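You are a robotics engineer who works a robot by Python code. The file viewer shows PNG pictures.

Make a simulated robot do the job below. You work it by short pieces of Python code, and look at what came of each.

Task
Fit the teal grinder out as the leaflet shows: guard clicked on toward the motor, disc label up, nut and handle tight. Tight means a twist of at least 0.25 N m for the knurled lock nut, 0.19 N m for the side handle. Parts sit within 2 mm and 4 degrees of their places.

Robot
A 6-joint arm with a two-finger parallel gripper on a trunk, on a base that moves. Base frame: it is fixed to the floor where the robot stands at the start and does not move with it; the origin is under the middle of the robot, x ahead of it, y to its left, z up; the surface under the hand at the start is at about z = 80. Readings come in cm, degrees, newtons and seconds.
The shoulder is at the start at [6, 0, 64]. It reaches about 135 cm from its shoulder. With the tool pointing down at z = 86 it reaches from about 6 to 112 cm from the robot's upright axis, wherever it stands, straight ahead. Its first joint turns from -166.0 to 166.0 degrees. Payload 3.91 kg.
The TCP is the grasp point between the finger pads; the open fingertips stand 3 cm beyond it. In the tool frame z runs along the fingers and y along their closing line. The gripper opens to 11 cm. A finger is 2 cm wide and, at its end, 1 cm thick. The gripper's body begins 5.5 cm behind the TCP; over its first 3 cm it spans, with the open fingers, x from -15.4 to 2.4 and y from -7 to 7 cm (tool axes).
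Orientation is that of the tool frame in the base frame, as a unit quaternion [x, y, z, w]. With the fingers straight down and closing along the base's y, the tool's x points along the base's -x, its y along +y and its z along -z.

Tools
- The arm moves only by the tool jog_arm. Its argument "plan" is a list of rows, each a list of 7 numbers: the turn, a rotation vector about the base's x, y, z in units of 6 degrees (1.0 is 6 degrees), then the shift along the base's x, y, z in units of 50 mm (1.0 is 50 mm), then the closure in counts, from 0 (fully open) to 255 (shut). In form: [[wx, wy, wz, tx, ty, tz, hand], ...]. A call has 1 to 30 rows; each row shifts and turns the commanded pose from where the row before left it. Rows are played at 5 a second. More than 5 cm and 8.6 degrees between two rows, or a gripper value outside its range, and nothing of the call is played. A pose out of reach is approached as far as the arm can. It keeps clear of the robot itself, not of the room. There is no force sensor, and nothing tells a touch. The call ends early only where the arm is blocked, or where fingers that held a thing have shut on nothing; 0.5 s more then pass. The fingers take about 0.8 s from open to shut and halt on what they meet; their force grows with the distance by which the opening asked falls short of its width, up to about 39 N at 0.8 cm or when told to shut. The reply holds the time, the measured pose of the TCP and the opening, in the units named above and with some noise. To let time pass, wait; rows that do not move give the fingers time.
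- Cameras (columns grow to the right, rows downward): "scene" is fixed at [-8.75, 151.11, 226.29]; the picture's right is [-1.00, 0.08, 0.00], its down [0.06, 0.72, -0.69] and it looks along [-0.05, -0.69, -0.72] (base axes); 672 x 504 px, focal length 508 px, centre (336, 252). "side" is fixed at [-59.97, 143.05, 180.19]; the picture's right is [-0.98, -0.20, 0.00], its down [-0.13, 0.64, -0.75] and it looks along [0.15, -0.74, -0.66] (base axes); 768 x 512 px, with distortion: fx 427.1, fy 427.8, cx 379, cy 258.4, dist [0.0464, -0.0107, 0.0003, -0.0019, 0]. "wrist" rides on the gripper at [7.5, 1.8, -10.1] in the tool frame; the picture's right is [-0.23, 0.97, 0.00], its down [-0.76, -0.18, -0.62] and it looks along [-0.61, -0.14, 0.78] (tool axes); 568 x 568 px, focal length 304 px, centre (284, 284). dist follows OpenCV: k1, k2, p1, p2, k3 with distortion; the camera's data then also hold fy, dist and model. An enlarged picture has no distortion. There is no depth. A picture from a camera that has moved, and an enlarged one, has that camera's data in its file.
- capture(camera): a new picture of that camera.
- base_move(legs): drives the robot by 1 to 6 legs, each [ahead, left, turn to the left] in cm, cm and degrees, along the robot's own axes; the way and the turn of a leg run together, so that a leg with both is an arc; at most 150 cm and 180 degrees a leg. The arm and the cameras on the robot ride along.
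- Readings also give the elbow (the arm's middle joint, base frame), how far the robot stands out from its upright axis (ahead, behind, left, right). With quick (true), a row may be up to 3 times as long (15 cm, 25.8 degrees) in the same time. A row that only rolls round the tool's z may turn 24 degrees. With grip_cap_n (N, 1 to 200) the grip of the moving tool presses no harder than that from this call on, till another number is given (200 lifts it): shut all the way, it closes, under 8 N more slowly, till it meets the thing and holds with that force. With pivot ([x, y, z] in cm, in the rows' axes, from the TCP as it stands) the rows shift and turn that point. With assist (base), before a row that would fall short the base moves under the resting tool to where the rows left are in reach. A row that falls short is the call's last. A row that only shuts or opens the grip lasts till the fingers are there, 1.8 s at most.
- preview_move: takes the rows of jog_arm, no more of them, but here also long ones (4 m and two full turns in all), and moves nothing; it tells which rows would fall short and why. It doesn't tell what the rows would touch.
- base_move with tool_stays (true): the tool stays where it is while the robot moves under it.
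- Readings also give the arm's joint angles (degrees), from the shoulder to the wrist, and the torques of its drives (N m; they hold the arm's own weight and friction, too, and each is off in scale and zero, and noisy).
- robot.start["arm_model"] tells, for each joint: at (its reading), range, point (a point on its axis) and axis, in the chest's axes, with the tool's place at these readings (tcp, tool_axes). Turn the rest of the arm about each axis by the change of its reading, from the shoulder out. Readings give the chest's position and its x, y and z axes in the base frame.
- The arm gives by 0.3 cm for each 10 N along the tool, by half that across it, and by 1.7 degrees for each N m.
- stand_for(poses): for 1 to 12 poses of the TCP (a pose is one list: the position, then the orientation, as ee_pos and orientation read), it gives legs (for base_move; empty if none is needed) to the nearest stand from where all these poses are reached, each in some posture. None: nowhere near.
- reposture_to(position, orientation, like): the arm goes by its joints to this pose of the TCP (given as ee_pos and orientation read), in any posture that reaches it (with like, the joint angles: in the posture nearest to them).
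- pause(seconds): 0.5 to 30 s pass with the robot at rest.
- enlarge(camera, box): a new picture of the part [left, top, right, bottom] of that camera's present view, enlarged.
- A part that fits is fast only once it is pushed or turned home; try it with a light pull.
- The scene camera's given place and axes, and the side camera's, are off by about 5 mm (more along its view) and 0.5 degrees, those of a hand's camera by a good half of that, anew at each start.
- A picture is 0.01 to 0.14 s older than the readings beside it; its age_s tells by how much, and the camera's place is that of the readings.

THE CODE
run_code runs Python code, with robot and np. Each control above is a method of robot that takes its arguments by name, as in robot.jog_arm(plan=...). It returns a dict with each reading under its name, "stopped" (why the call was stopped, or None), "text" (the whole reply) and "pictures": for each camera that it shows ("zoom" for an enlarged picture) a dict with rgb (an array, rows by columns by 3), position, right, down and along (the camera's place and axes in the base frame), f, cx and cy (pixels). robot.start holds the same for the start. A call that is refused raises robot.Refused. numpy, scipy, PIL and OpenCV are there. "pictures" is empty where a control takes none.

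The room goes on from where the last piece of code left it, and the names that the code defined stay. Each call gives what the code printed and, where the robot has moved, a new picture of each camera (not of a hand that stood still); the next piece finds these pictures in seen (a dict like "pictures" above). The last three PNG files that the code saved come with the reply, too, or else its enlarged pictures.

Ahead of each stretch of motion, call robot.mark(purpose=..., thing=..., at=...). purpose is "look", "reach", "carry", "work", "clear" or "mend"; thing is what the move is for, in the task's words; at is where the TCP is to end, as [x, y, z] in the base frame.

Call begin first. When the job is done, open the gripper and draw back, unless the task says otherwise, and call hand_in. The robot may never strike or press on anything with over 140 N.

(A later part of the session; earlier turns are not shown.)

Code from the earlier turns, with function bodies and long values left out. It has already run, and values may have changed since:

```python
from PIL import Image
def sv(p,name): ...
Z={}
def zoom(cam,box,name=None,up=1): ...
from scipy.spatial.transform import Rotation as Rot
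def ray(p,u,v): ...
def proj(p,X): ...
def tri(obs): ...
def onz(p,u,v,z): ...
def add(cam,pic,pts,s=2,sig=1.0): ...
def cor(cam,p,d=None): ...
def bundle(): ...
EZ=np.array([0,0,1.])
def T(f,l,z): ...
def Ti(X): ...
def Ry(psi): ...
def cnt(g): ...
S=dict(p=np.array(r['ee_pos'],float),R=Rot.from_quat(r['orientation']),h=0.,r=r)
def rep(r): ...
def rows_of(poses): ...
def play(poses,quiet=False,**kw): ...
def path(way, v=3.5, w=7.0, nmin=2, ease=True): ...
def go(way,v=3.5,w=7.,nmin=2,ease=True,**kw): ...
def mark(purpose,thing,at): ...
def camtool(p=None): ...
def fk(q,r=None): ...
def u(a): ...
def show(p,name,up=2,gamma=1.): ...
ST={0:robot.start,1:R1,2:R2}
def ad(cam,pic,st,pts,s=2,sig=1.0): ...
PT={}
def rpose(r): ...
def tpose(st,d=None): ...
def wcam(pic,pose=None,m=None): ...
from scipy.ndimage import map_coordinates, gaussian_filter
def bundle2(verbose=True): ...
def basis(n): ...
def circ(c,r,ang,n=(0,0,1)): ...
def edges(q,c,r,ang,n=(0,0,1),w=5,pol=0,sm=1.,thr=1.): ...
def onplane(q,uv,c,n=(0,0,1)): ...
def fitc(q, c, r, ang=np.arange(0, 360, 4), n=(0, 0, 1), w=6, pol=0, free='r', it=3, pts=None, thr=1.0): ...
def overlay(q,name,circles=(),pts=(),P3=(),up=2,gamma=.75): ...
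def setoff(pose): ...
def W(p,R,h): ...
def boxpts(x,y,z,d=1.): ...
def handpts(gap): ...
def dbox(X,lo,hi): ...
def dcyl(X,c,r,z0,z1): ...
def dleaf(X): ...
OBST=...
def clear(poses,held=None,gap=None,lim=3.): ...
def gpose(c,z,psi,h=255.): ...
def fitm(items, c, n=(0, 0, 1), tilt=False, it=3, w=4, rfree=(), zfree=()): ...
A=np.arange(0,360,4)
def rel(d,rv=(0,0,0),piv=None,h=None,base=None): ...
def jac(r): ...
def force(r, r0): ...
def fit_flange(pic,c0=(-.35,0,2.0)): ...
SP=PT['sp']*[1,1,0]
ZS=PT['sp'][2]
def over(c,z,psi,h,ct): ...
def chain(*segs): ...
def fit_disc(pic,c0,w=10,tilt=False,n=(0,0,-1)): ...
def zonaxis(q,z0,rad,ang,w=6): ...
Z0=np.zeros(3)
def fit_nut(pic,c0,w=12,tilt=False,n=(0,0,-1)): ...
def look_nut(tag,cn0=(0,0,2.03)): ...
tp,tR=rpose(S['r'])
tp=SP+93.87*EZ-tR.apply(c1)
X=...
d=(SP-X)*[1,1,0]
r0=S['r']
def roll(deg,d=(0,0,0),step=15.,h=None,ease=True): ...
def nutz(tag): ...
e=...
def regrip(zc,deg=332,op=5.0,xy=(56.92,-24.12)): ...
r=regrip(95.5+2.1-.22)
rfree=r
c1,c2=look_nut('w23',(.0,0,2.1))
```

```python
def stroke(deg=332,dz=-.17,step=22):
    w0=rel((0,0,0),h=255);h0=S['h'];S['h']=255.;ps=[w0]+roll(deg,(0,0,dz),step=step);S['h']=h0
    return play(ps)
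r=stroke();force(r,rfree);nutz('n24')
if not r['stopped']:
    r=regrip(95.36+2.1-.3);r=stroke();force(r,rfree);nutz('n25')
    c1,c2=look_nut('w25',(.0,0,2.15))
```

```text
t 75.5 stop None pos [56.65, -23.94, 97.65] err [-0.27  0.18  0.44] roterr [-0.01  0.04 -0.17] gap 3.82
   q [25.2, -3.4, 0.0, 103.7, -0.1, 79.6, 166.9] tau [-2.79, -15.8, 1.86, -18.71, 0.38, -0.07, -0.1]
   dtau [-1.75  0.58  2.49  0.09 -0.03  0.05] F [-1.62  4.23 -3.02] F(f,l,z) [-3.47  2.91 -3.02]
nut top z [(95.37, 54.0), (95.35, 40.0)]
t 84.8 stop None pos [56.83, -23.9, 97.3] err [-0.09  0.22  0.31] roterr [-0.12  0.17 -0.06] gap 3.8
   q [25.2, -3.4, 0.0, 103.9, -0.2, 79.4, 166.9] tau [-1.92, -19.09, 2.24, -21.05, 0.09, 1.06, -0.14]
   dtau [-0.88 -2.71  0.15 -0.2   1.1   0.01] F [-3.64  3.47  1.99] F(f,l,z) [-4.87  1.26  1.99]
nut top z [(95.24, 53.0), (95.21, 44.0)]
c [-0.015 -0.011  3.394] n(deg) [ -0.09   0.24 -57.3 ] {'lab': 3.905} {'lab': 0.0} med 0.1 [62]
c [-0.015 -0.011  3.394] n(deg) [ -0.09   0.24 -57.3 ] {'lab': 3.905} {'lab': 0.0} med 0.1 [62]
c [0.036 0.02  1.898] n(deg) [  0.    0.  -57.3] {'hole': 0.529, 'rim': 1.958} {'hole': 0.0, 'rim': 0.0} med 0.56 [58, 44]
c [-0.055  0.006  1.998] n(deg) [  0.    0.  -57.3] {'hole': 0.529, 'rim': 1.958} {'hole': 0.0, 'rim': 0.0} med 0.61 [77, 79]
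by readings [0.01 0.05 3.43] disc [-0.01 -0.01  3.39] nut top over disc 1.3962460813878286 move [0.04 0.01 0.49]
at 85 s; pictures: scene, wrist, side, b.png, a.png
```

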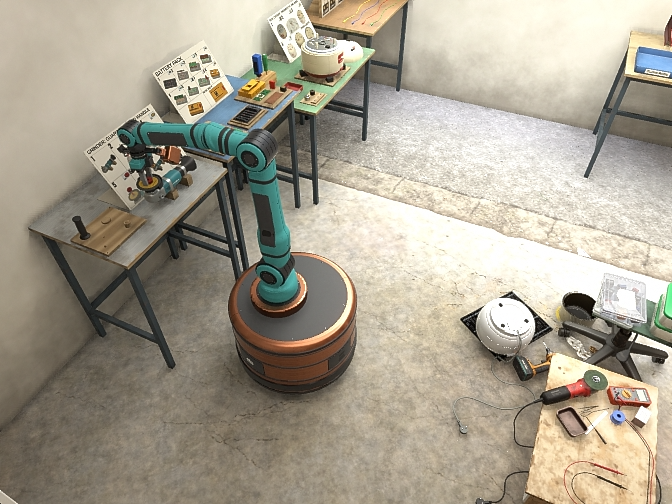

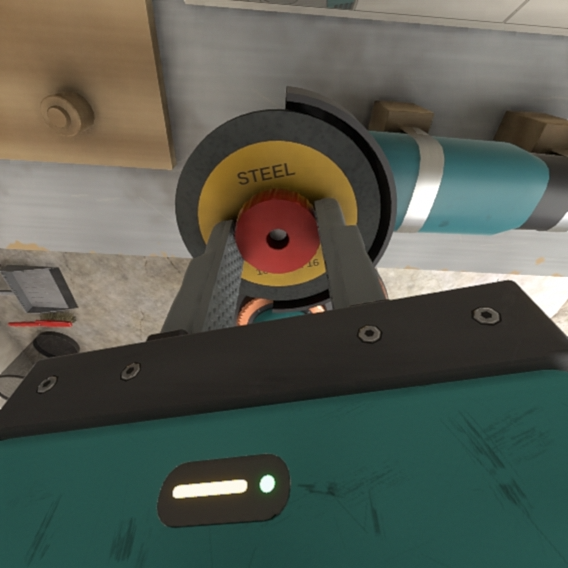

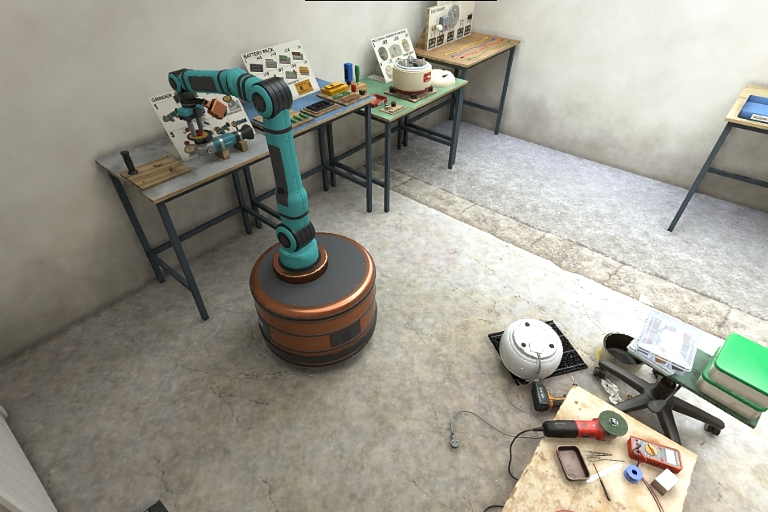

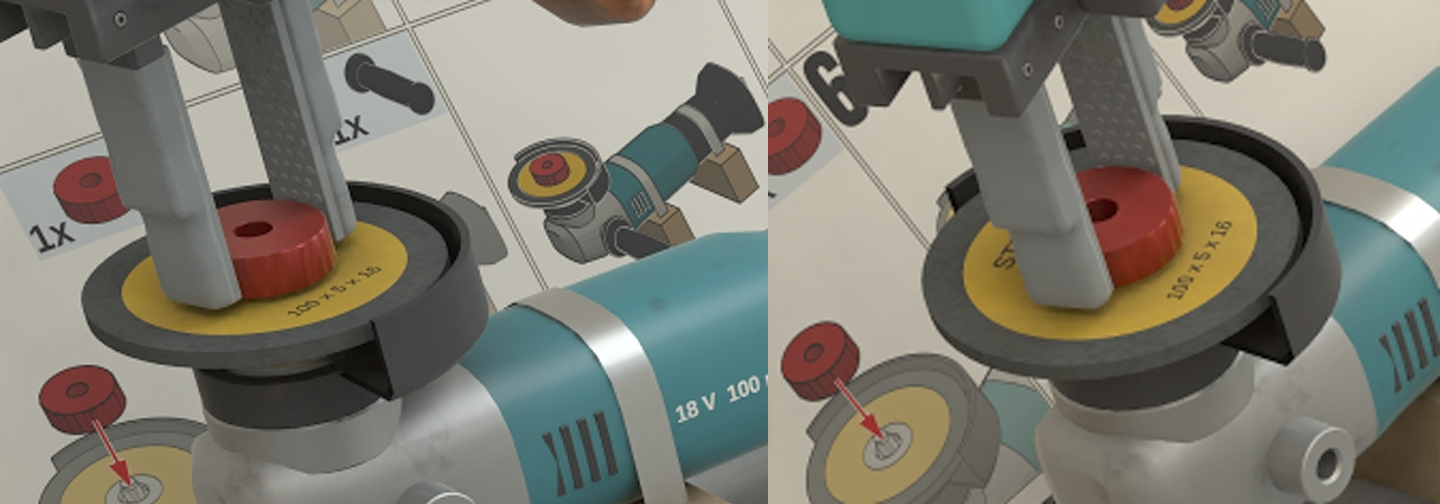

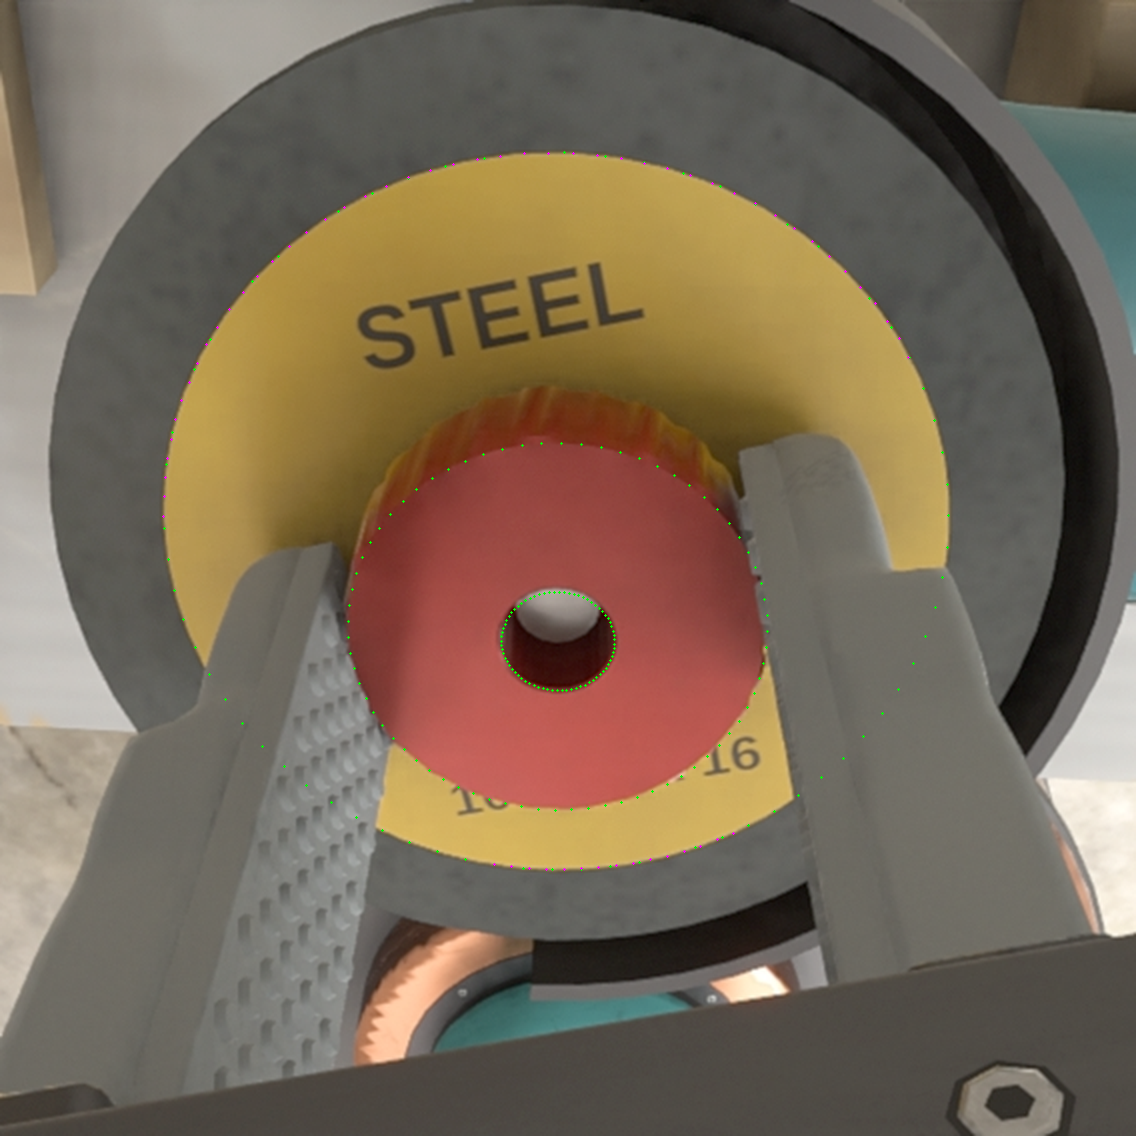

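```python
r=regrip(97.0);print(r['joint torques']);r=stroke(240,-.09);nutz('n26')
left=92
while left>0 and abs(r['joint torques'][6]+.13)<.15 and not r['stopped']:
    a=min(23,left);left-=a
    r=play(roll(a,(0,0,-.008),step=12))
print(left);nutz('n27');c1,c2=look_nut('w27',(.0,0,2.05))
```

```text
[-2.09, -16.63, 2.59, -21.8, 0.1, 0.08, -0.11]
t 93.0 stop None pos [56.88, -23.96, 97.1] err [-0.04  0.16  0.19] roterr [-0.15 -0.03  0.02] gap 3.8
   q [25.2, -3.4, 0.0, 104.0, -0.1, 79.0, 74.8] tau [-1.99, -16.47, 2.36, -20.21, 0.46, -0.38, -0.13]
nut top z [(95.13, 55.0), (95.12, 71.0)]
t 93.9 stop None pos [56.86, -23.96, 97.09] err [-0.06  0.16  0.19] roterr [-0.11  0.18  0.07] gap 3.8
   q [25.2, -3.4, 0.0, 104.1, -0.2, 79.1, 97.8] tau [-3.14, -17.67, 2.67, -22.48, 0.28, -0.41, -0.16]
t 95.3 stop None pos [56.85, -23.94, 97.08] err [-0.07  0.18  0.19] roterr [-0.26  0.04  0.08] gap 3.8
   q [25.2, -3.4, 0.0, 104.1, -0.2, 79.1, 120.8] tau [-1.95, -17.28, 2.69, -23.0, 0.28, 0.17, -0.23]
t 96.3 stop None pos [56.85, -23.92, 97.07] err [-0.07  0.2   0.18] roterr [-0.26  0.23 -0.09] gap 3.8
   q [25.2, -3.3, 0.0, 104.0, -0.3, 79.3, 144.0] tau [-1.35, -15.59, 1.98, -24.18, -0.02, -1.12, -0.15]
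t 97.3 stop None pos [56.86, -23.91, 97.07] err [-0.06  0.21  0.19] roterr [ 0.03  0.5  -0.06] gap 3.8
   q [25.1, -3.2, 0.0, 103.9, -0.3, 79.5, 167.0] tau [-2.58, -18.77, 2.86, -24.32, 0.67, -0.88, -0.15]
0
nut top z [(95.1, 51.0), (95.08, 39.0)]
c [ 0.042 -0.009  3.209] n(deg) [ -0.44   0.16 -57.29] {'lab': 3.905} {'lab': 0.0} med 0.1 [62]
c [ 0.042 -0.009  3.21 ] n(deg) [ -0.44   0.16 -57.29] {'lab': 3.905} {'lab': 0.0} med 0.1 [62]
c [0.057 0.011 1.904] n(deg) [  0.    0.  -57.3] {'hole': 0.529, 'rim': 1.958} {'hole': 0.0, 'rim': 0.0} med 0.51 [67, 45]
c [-0.024 -0.011  2.01 ] n(deg) [  0.    0.  -57.3] {'hole': 0.529, 'rim': 1.958} {'hole': 0.0, 'rim': 0.0} med 0.5 [68, 79]
by readings [-0.01  0.05  3.2 ] disc [ 0.04 -0.01  3.21] nut top over disc 1.1995197995431153 move [ 0.06 -0.02  0.69]
at 97 s; pictures: scene, wrist, side, b.png, a.png
```

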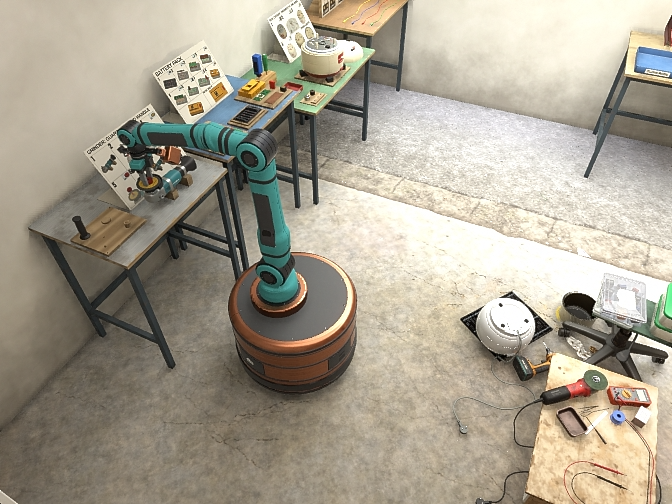

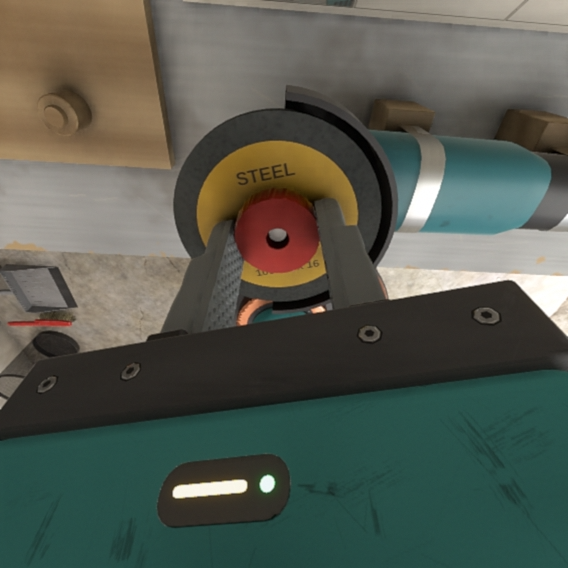

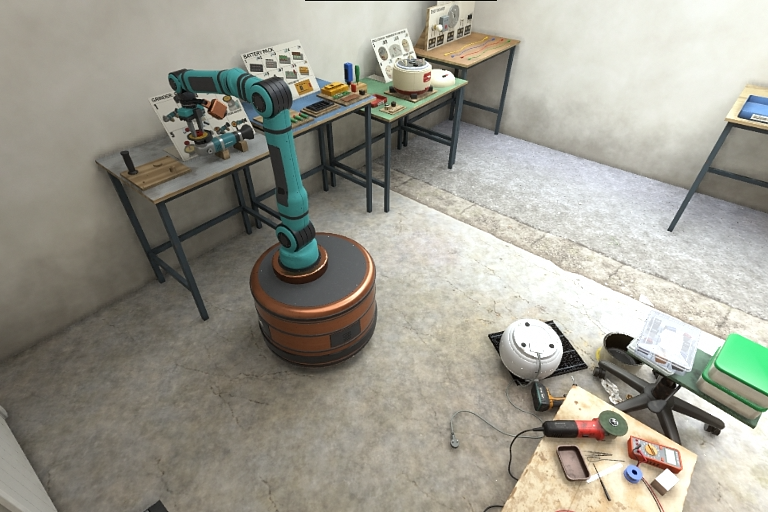

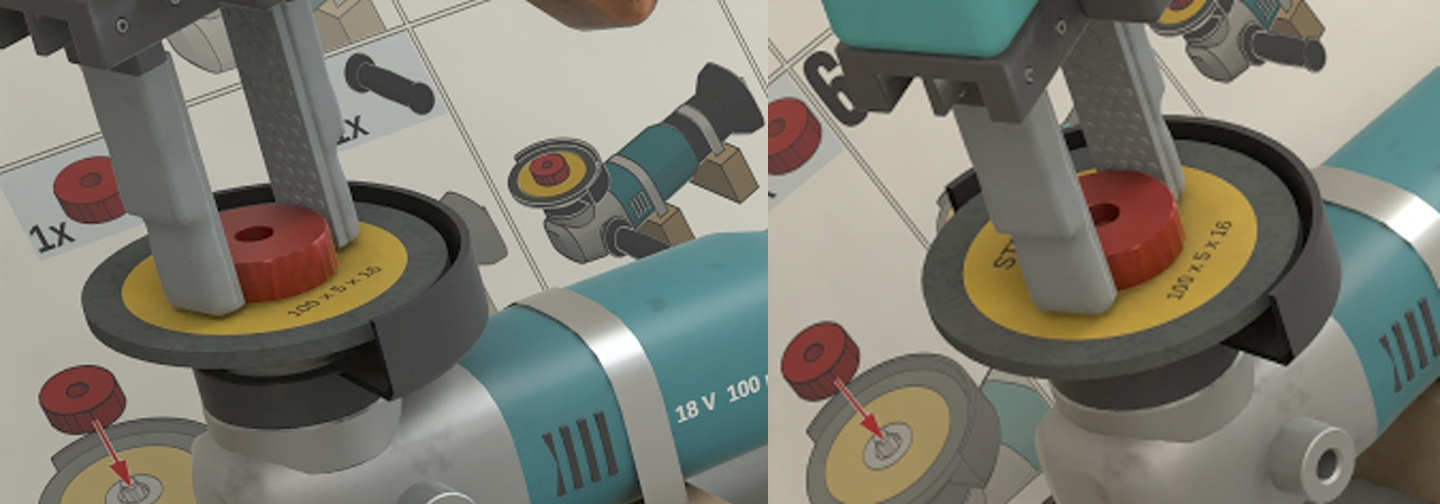

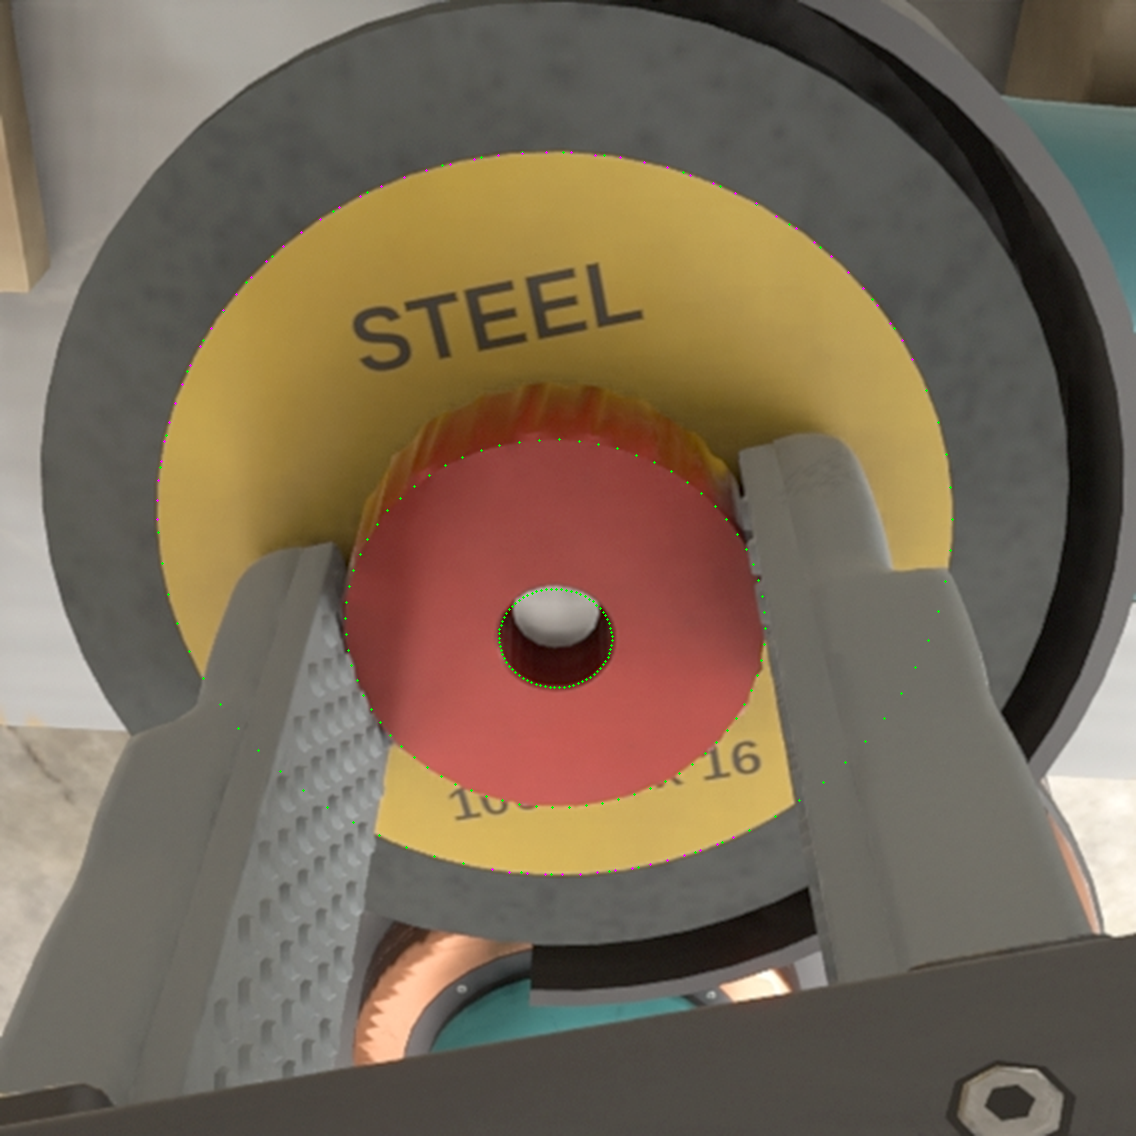

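```python
r=regrip(97.02);print(r['joint torques'],r['ee_pos'])
r=stroke(20,-.01,step=10);left=312
Z['k0']=zoom('wrist',[225,175,335,285])
while left>0 and abs(r['joint torques'][6]+.14)<.15 and not r['stopped']:
    a=min(20,left);left-=a
    r=play(roll(a,(0,0,-.008),step=10))
print(left);nutz('n28');Z['k1']=zoom('wrist',[225,175,335,285])
Image.fromarray(np.hstack([Z['k0']['rgb'],Z['k1']['rgb']])).save('a.png')
```

```text
[-1.29, -16.19, 2.01, -20.48, 0.36, -0.26, -0.13] [56.75, -23.93, 97.33]
t 104.0 stop None pos [56.77, -23.9, 97.35] err [-0.15  0.22  0.34] roterr [0.21 0.23 0.15] gap 3.79
   q [25.3, -3.3, 0.0, 103.8, 0.1, 79.5, -145.4] tau [0.28, -17.26, 2.18, -23.1, -0.11, -0.17, -0.13]
t 105.1 stop None pos [56.78, -23.9, 97.35] err [-0.14  0.22  0.35] roterr [ 0.42  0.06 -0.18] gap 3.79
   q [25.4, -3.3, 0.0, 103.8, 0.3, 79.5, -125.2] tau [0.5, -16.79, 1.54, -22.41, -0.11, 0.01, -0.22]
t 106.1 stop None pos [56.78, -23.9, 97.34] err [-0.14  0.22  0.35] roterr [ 0.35  0.09 -0.14] gap 3.79
   q [25.4, -3.3, 0.0, 103.8, 0.3, 79.5, -105.3] tau [0.59, -17.88, 2.03, -22.73, -0.04, -0.4, -0.19]
t 107.2 stop None pos [56.79, -23.89, 97.33] err [-0.13  0.23  0.34] roterr [0.04 0.13 0.  ] gap 3.79
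   q [25.2, -3.3, 0.0, 103.9, -0.1, 79.4, -85.1] tau [-2.4, -18.71, 1.48, -22.02, 0.63, -0.18, -0.01]
t 108.1 stop None pos [56.79, -23.9, 97.33] err [-0.13  0.22  0.35] roterr [ 0.25 -0.04  0.13] gap 3.79
   q [25.3, -3.4, 0.0, 103.9, 0.1, 79.3, -65.4] tau [-2.3, -18.3, 1.76, -21.6, 0.71, -0.19, -0.17]
t 109.5 stop None pos [56.8, -23.91, 97.32] err [-0.12  0.21  0.35] roterr [ 0.1   0.03 -0.08] gap 3.79
   q [25.3, -3.3, 0.0, 103.9, 0.0, 79.3, -45.3] tau [-2.43, -18.43, 2.83, -22.35, 0.64, -0.14, 0.05]
212
nut top z [(95.03, -3.0), (94.8, 2.0)]
at 110 s; pictures: scene, wrist, side, b.png, a.png
```

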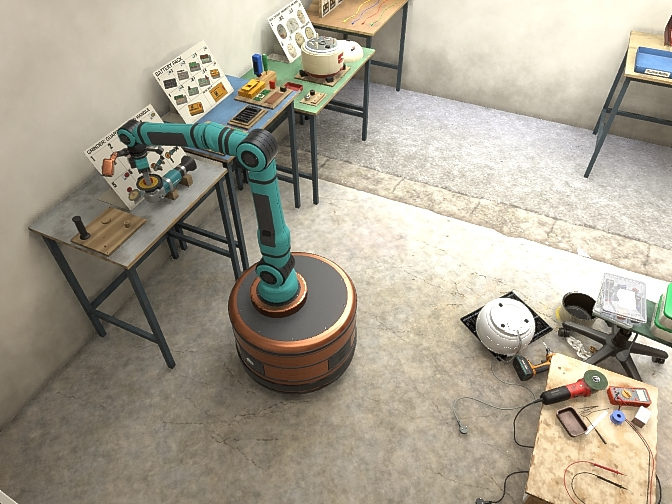

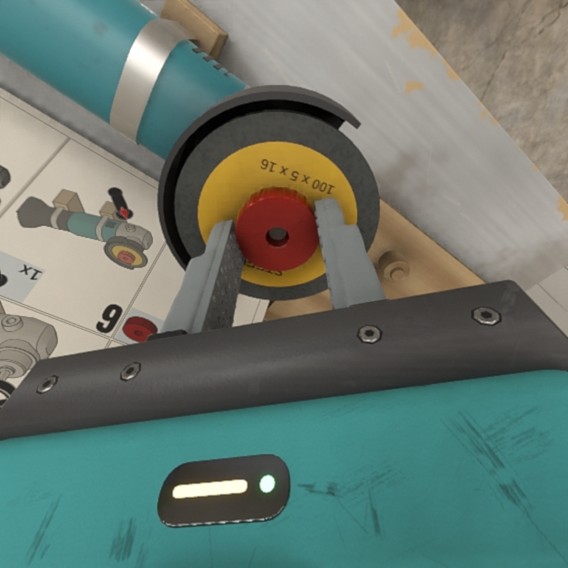

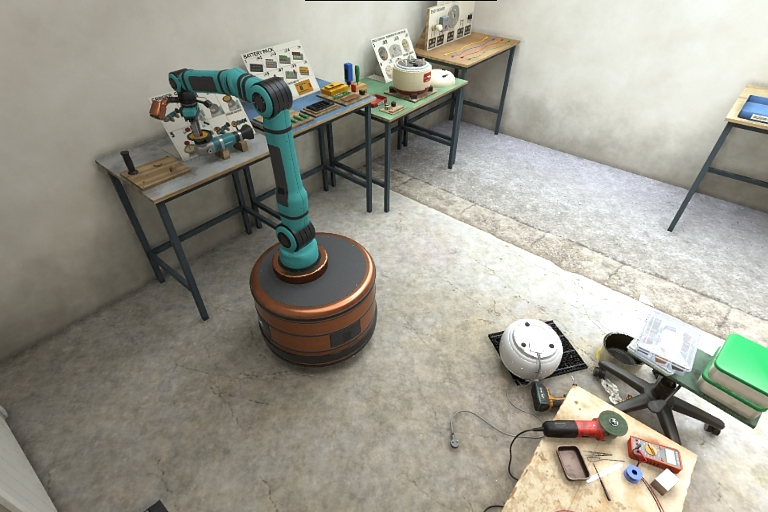

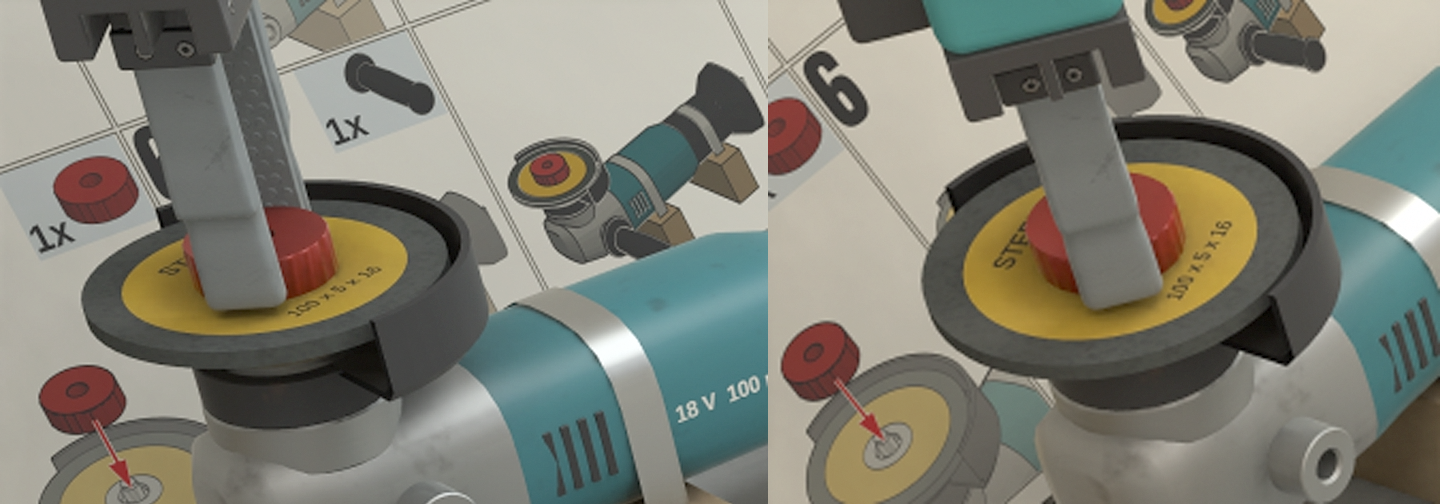

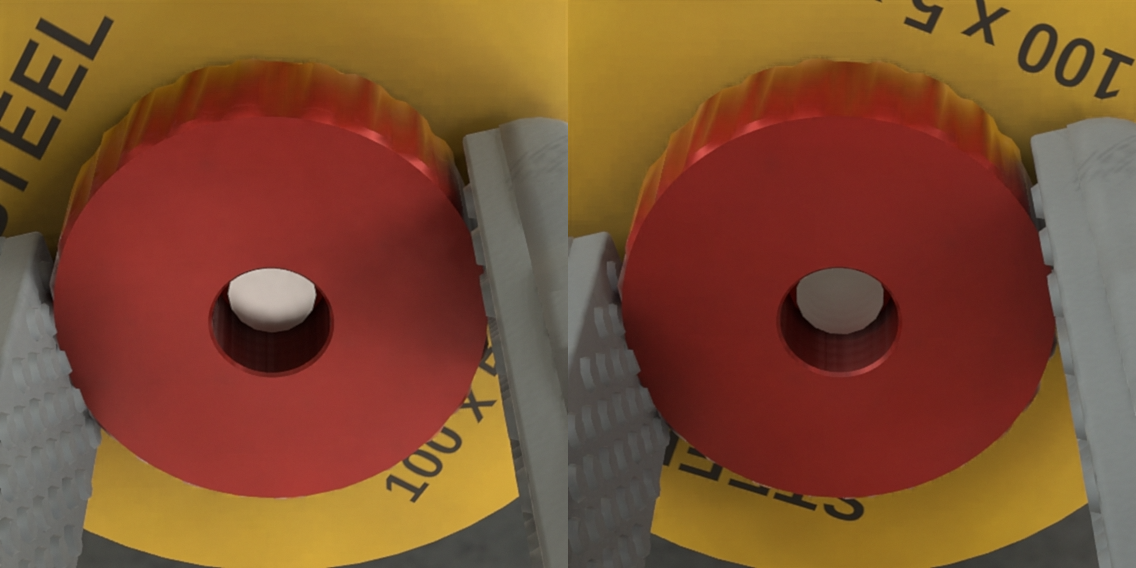

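```python
def knurl(pic,cz=2.22):
    q=wcam(pic);a=np.arange(-70,70,.25);g=gaussian_filter(pic['rgb'].astype(float),(1,1,0))
    v=np.mean([map_coordinates(g[...,1],(proj(q,circ([0.03,0,cz+dz],1.98,a))-.5).T[::-1],order=1) for dz in(.4,.6,.8,1.)],0)
    return v-gaussian_filter(v,30)
def slip(p0,p1):
    a,b=knurl(p0),knurl(p1);sh=np.arange(-160,161);sc=[np.corrcoef(a[max(0,s):len(a)+min(0,s)],b[max(0,-s):len(a)+min(0,-s)])[0,1] for s in sh];i=np.argmax(sc);return sh[i]*.25,round(sc[i],2)
prev=Z['k1'];KS=[prev]
for i in range(4):
    r=play(roll(12,(0,0,-.005),step=6));p=zoom('wrist',[225,175,335,285]);KS.append(p);s_=slip(prev,p);print('slip',s_);prev=p
    if r['joint torques'][6]+.15>.45 or abs(s_[0])>4 or r['stopped']: break
Image.fromarray(np.vstack([k['rgb'][30:280] for k in KS])).resize((852,375*len(KS))).save('a.png')
```

```text
t 110.5 stop None pos [56.74, -23.92, 97.33] err [-0.18  0.2   0.36] roterr [-0.01  0.02  0.6 ] gap 3.79
   q [25.3, -3.4, 0.0, 104.0, 0.0, 79.2, -33.9] tau [-0.09, -19.42, 2.33, -23.57, -0.16, -0.11, 0.14]
slip (np.float64(1.25), np.float64(0.87))
t 111.5 stop None pos [56.73, -23.9, 97.31] err [-0.19  0.22  0.35] roterr [-0.13  0.15  0.22] gap 3.89
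   q [25.2, -3.4, 0.0, 103.9, -0.2, 79.3, -21.3] tau [-2.79, -16.48, 2.46, -22.71, 0.7, -0.46, 0.09]
slip (np.float64(8.5), np.float64(0.73))
at 112 s; pictures: scene, wrist, side, a.png
```

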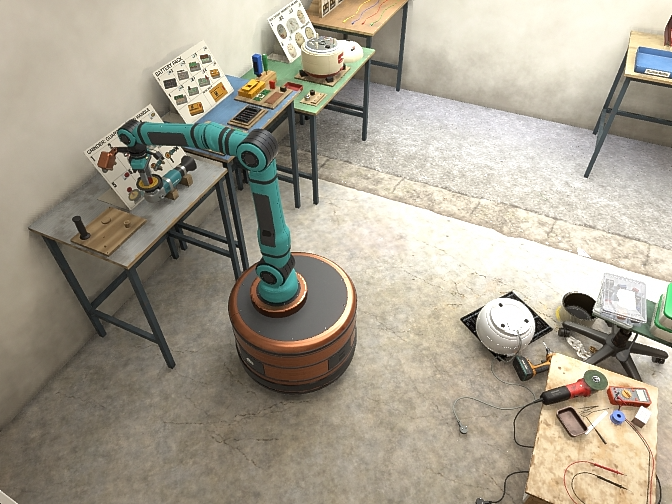

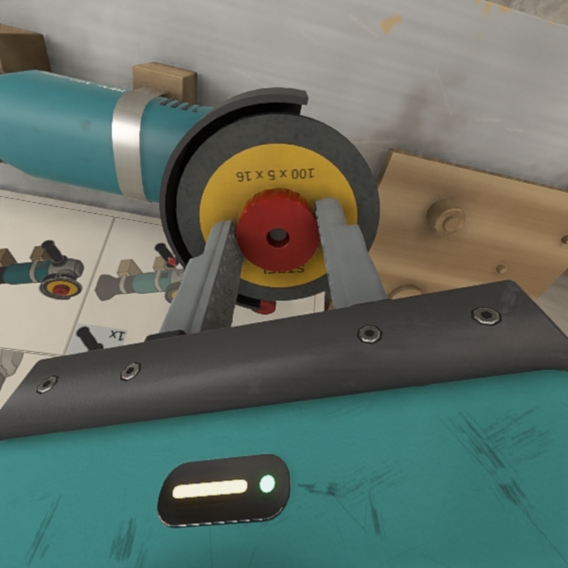

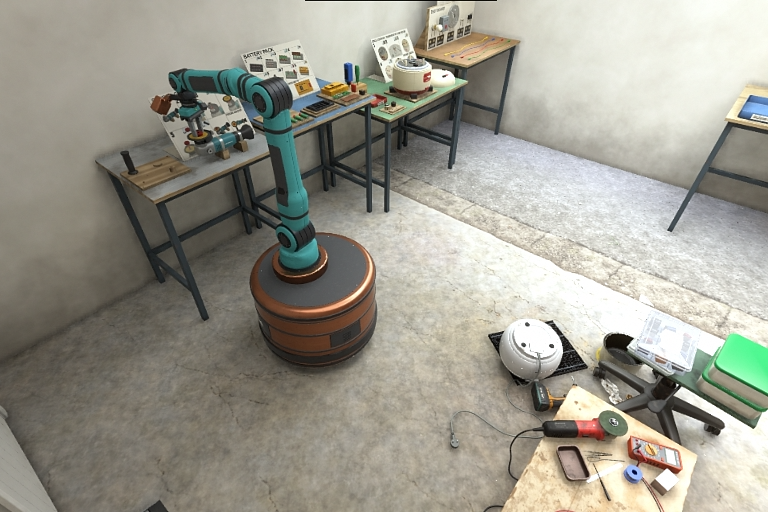

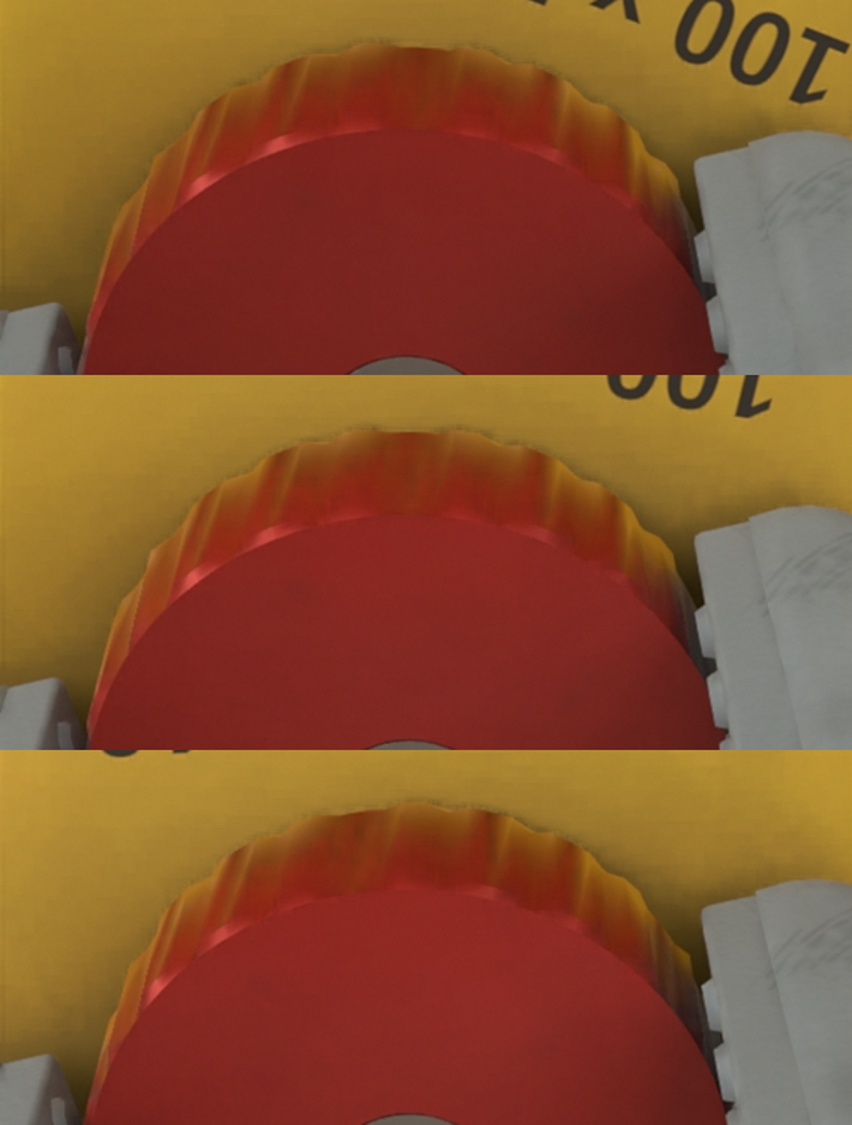

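```python
r=play([rel((0,0,0),h=255)],grip_cap_n=32);prev=zoom('wrist',[225,175,335,285]);KS=[prev]
for i in range(4):
    r=play(roll(9,(0,0,-.004),step=4.5));p=zoom('wrist',[225,175,335,285]);KS.append(p);s_=slip(prev,p);print('slip',s_);prev=p
    if r['joint torques'][6]+.15>.5 or abs(s_[0])>6 or r['stopped']: break
print([robot.pause(seconds=.5)['joint torques'][6] for i in range(2)])
Image.fromarray(np.vstack([k['rgb'][30:280] for k in KS])).save('a.png')
```

```text
t 112.1 stop None pos [56.71, -23.9, 97.31] err [-0.21  0.22  0.35] roterr [-0.26 -0.3   0.1 ] gap 3.88
   q [25.2, -3.5, 0.0, 104.0, -0.1, 79.0, -21.3] tau [-1.75, -17.49, 2.54, -22.58, 0.82, -0.32, 0.04]
t 113.1 stop None pos [56.74, -23.89, 97.32] err [-0.18  0.23  0.36] roterr [-0.14 -0.06  0.37] gap 3.88
   q [25.2, -3.5, 0.0, 103.9, -0.1, 79.2, -12.5] tau [-2.92, -17.32, 2.45, -22.77, 0.46, -0.12, 0.07]
slip (np.float64(8.75), np.float64(0.81))
[0.01, -0.07]
at 114 s; pictures: scene, wrist, side, a.png
```

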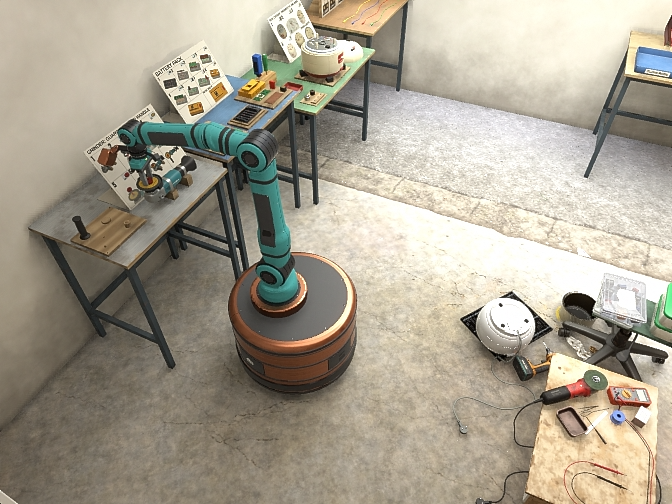

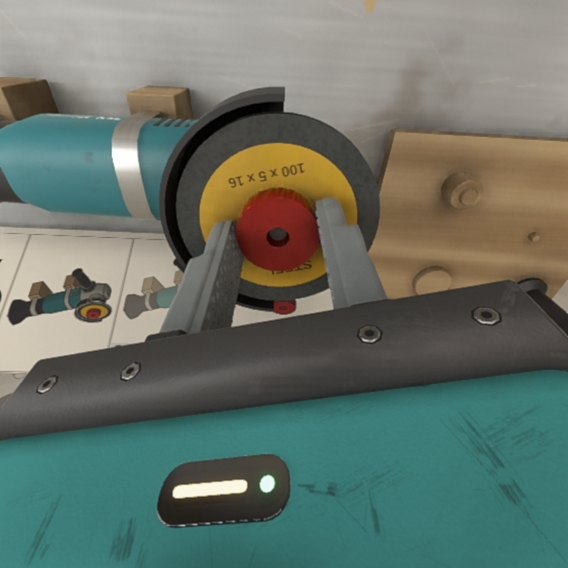

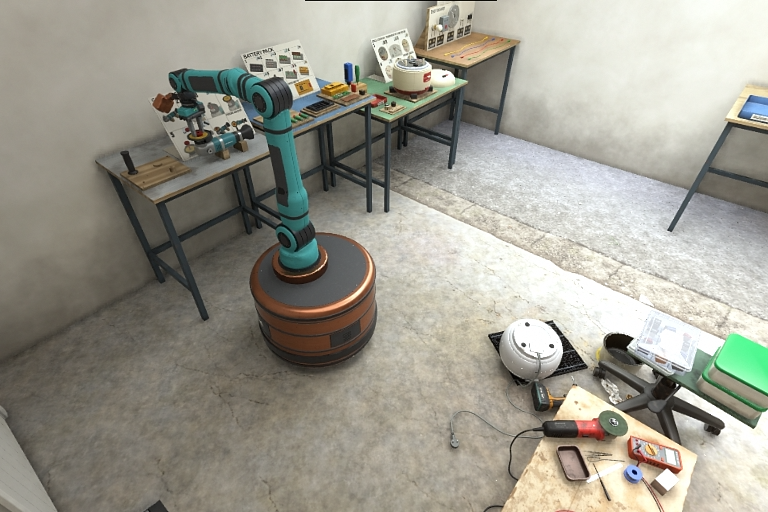

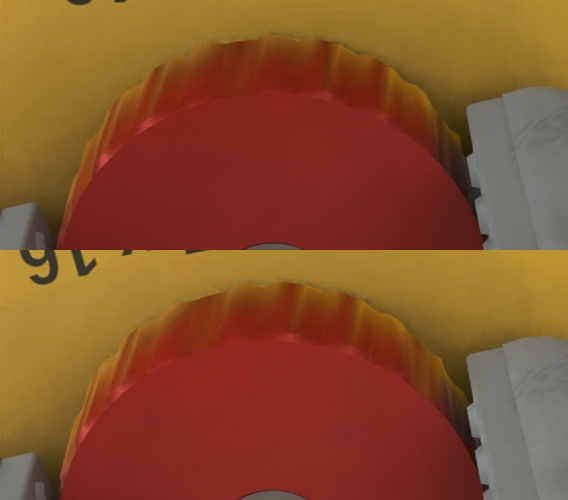

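```python
for i in range(5):
    r=play(roll(.5,step=.5),grip_cap_n=200)
    if r['joint torques'][6]+.15>.55: break
p=zoom('wrist',[225,175,335,285]);print('slip',slip(prev,p));prev=p
```

```text
t 114.5 stop None pos [56.74, -23.9, 97.32] err [-0.18  0.22  0.36] roterr [-0.03 -0.07  0.64] gap 3.87
   q [25.2, -3.5, 0.0, 103.9, -0.1, 79.3, -12.3] tau [-2.26, -16.95, 1.88, -22.1, 0.75, -0.2, 0.23]
t 115.0 stop None pos [56.75, -23.9, 97.32] err [-0.17  0.22  0.36] roterr [-0.11  0.17  0.56] gap 3.87
   q [25.2, -3.4, 0.0, 103.9, -0.1, 79.3, -11.8] tau [-1.94, -17.78, 1.9, -21.94, 0.7, -0.15, 0.05]
t 115.4 stop None pos [56.76, -23.9, 97.32] err [-0.16  0.22  0.36] roterr [-0.13  0.06  0.61] gap 3.86
   q [25.2, -3.4, 0.0, 103.8, -0.1, 79.4, -11.3] tau [-2.59, -16.82, 2.01, -22.97, 0.74, -0.08, 0.08]
t 115.7 stop None pos [56.75, -23.9, 97.32] err [-0.17  0.22  0.36] roterr [-0.06 -0.3   0.52] gap 3.86
   q [25.3, -3.5, 0.0, 104.0, 0.0, 79.1, -10.8] tau [-1.12, -17.11, 2.13, -22.21, 0.59, -0.06, 0.01]
t 116.2 stop None pos [56.76, -23.9, 97.33] err [-0.16  0.22  0.37] roterr [-0.14 -0.05  0.44] gap 3.86
   q [25.3, -3.5, 0.0, 104.0, 0.0, 79.1, -10.1] tau [-2.0, -17.45, 2.72, -22.43, 0.6, -0.19, 0.03]
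slip (np.float64(2.75), np.float64(0.92))
at 116 s; pictures: scene, wrist, side, 226_zoom.png
```

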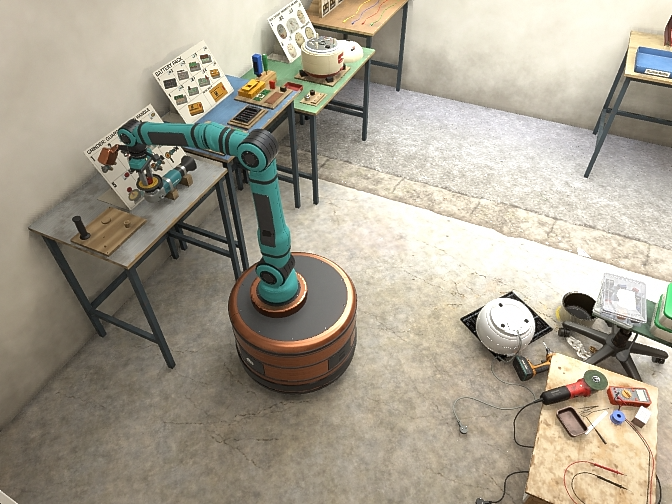

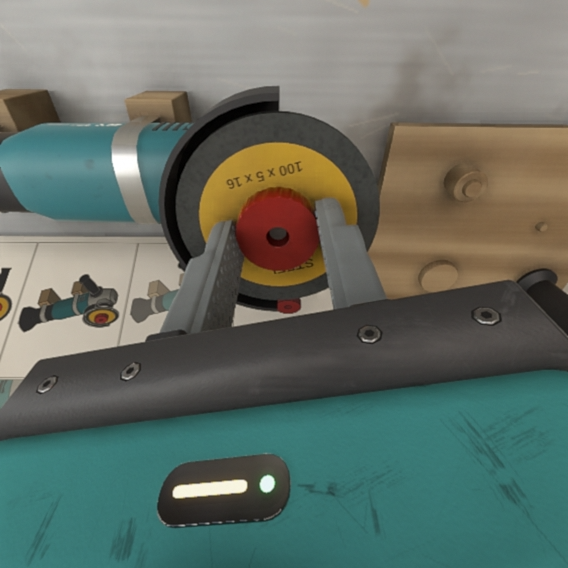

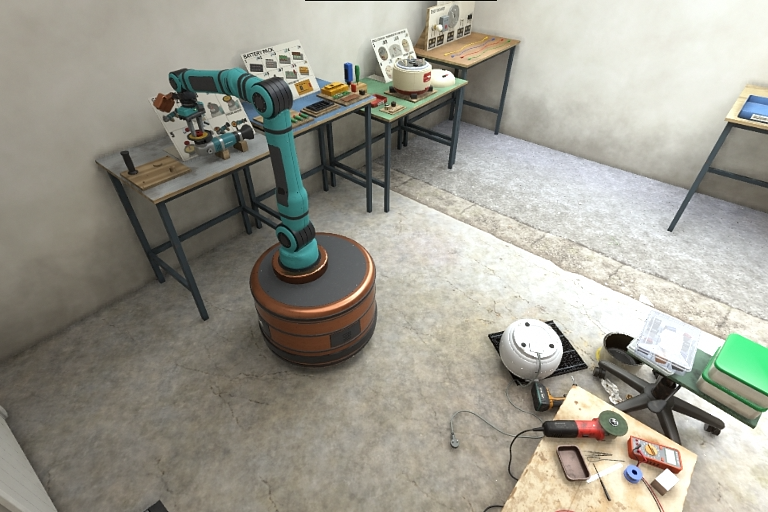

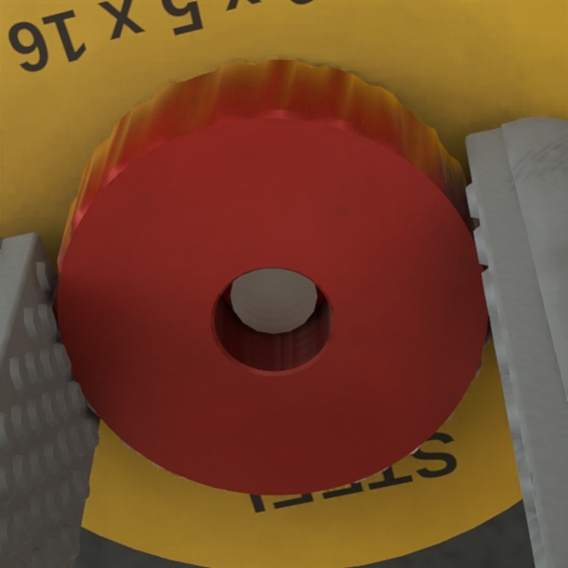

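```python
r=play(roll(10,step=5),grip_cap_n=32);p=zoom('wrist',[225,175,335,285]);print('slip',slip(prev,p));prev=p
for i in range(6):
    r=play(roll(5,(0,0,-.002),step=2.5));p=zoom('wrist',[225,175,335,285]);s_=slip(prev,p);print('slip',s_);prev=p
    if r['joint torques'][6]+.15>.52 or s_[0]>3.5: break
show(p,'a.png',1)
```

```text
t 117.0 stop None pos [56.76, -23.9, 97.34] err [-0.16  0.22  0.38] roterr [-0.04 -0.06  1.01] gap 3.77
   q [25.3, -3.5, 0.0, 103.9, 0.0, 79.2, -0.7] tau [-2.74, -16.06, 2.06, -20.47, 0.77, -0.23, 0.32]
slip (np.float64(8.75), np.float64(0.83))
t 117.9 stop None pos [56.77, -23.9, 97.34] err [-0.15  0.22  0.39] roterr [ 0.07 -0.08  0.95] gap 3.8
   q [25.2, -3.4, 0.0, 103.9, 0.0, 79.3, 4.1] tau [-1.84, -16.18, 2.02, -21.16, 0.8, -0.36, 0.46]
slip (np.float64(1.25), np.float64(0.98))
at 118 s; pictures: scene, wrist, side, a.png
```

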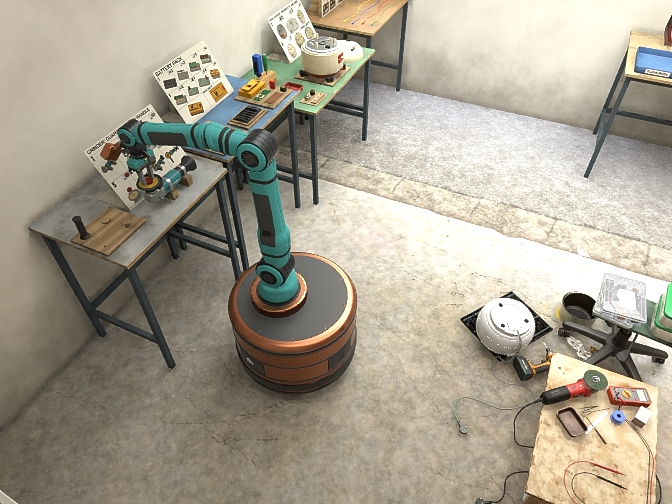

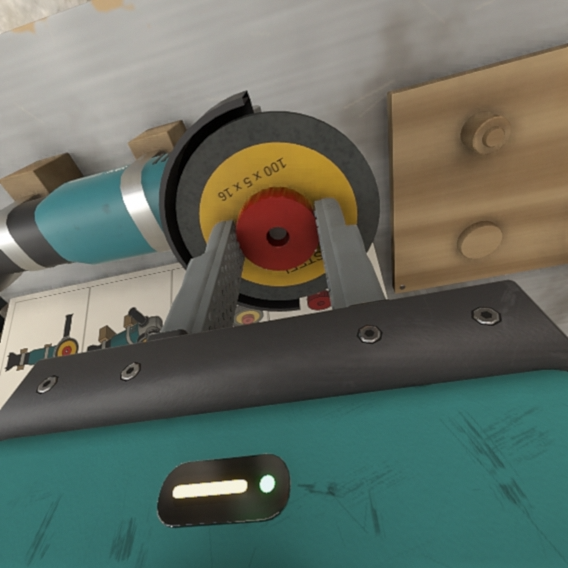

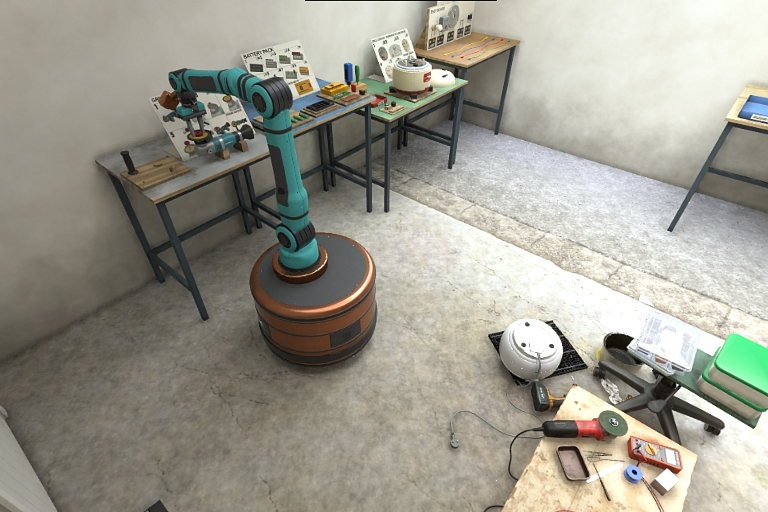

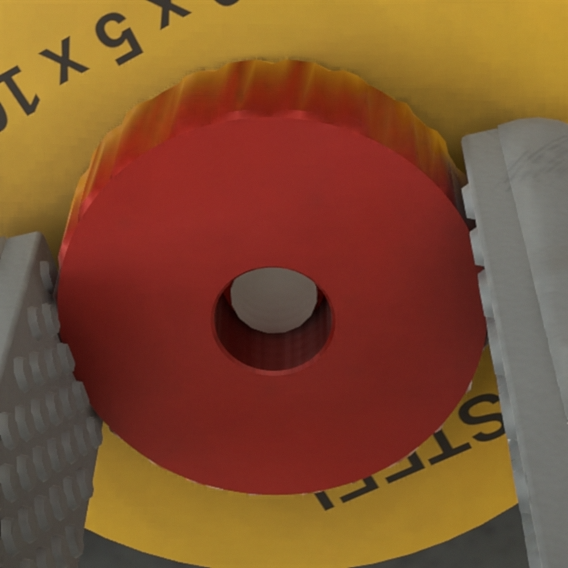

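```python
OBST['nut']=lambda X:dcyl(X,(.62,0),2,93.87,95.05)
qa=wcam(Z['w2_r'],tpose(2));qs=cor('scene',Z['s_parts2']);qd=cor('side',Z['d_h'])
hb=PT['htop']*[1,1,0]
S['dp']=np.array([-.15,.2,.22]);S['dR']=Rot.from_rotvec(np.radians([.03,.08,0.0]))
PSI_H=158.
w0=rel((0,0,.05),h=cnt(5.4));sv_=(S['p'],S['R'],S['h']);S['p'],S['R'],S['h']=w0
way=[rel((0,0,2.2),(0,0,12)),W(T(3,8,100),Ry(35),cnt(5.4)),W(T(9,20,99.5),Ry(100),cnt(5.4)),over(hb,96.8,PSI_H,cnt(5.4),Z0)]
ps=chain((way,dict(v=3.5,w=8.4)),([over(hb,95.2,PSI_H,cnt(5.4),Z0)],dict(v=.55,ease=False)))
S['p'],S['R'],S['h']=sv_
clear(ps);print(np.abs(np.linalg.norm(np.array(rows_of([w0]+ps))[:,:3],axis=1)).max()*6)
```

```text
28 rows; near: {('fing', 'head'): (2.2, 0), ('fing', 'guard'): (1.6, 0), ('fing', 'disc'): (0.8, 0), ('fing', 'nut'): (0.7, 0), ('fing', 'handle'): (1.2, 27)}
8.1956517277086
at 118 s; pictures: none, as the robot has not moved
```

```python
mark('clear','lock nut',SP+99.5*EZ)
play([w0,w0],quiet=True)
mark('reach','side handle',hb+88.8*EZ)
r=play(ps);ST[30]=r
Z['w30']=zoom('wrist',[195,110,355,270]);show(Z['w30'],'a.png',2,.6)
Z['d30']=zoom('side',[95,110,200,180]);show(Z['d30'],'c.png',2,.7)
Z['s30']=zoom('scene',[40,165,150,247.5])
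nutz('n30')
```

```text
t 125.5 stop None pos [82.3, -6.13, 95.44] err [-0.14  0.17  0.46] roterr [ 0.45  0.46 -0.01] gap 5.39
   q [4.7, 16.6, 0.0, 81.6, 0.3, 82.0, -162.7] tau [-1.49, -31.8, 2.29, -21.1, 0.2, -0.06, -0.1]
nut top z [(95.04, 78.0), (95.03, 98.0)]
at 126 s; pictures: scene, wrist, side, a.png, c.png, b.png
```

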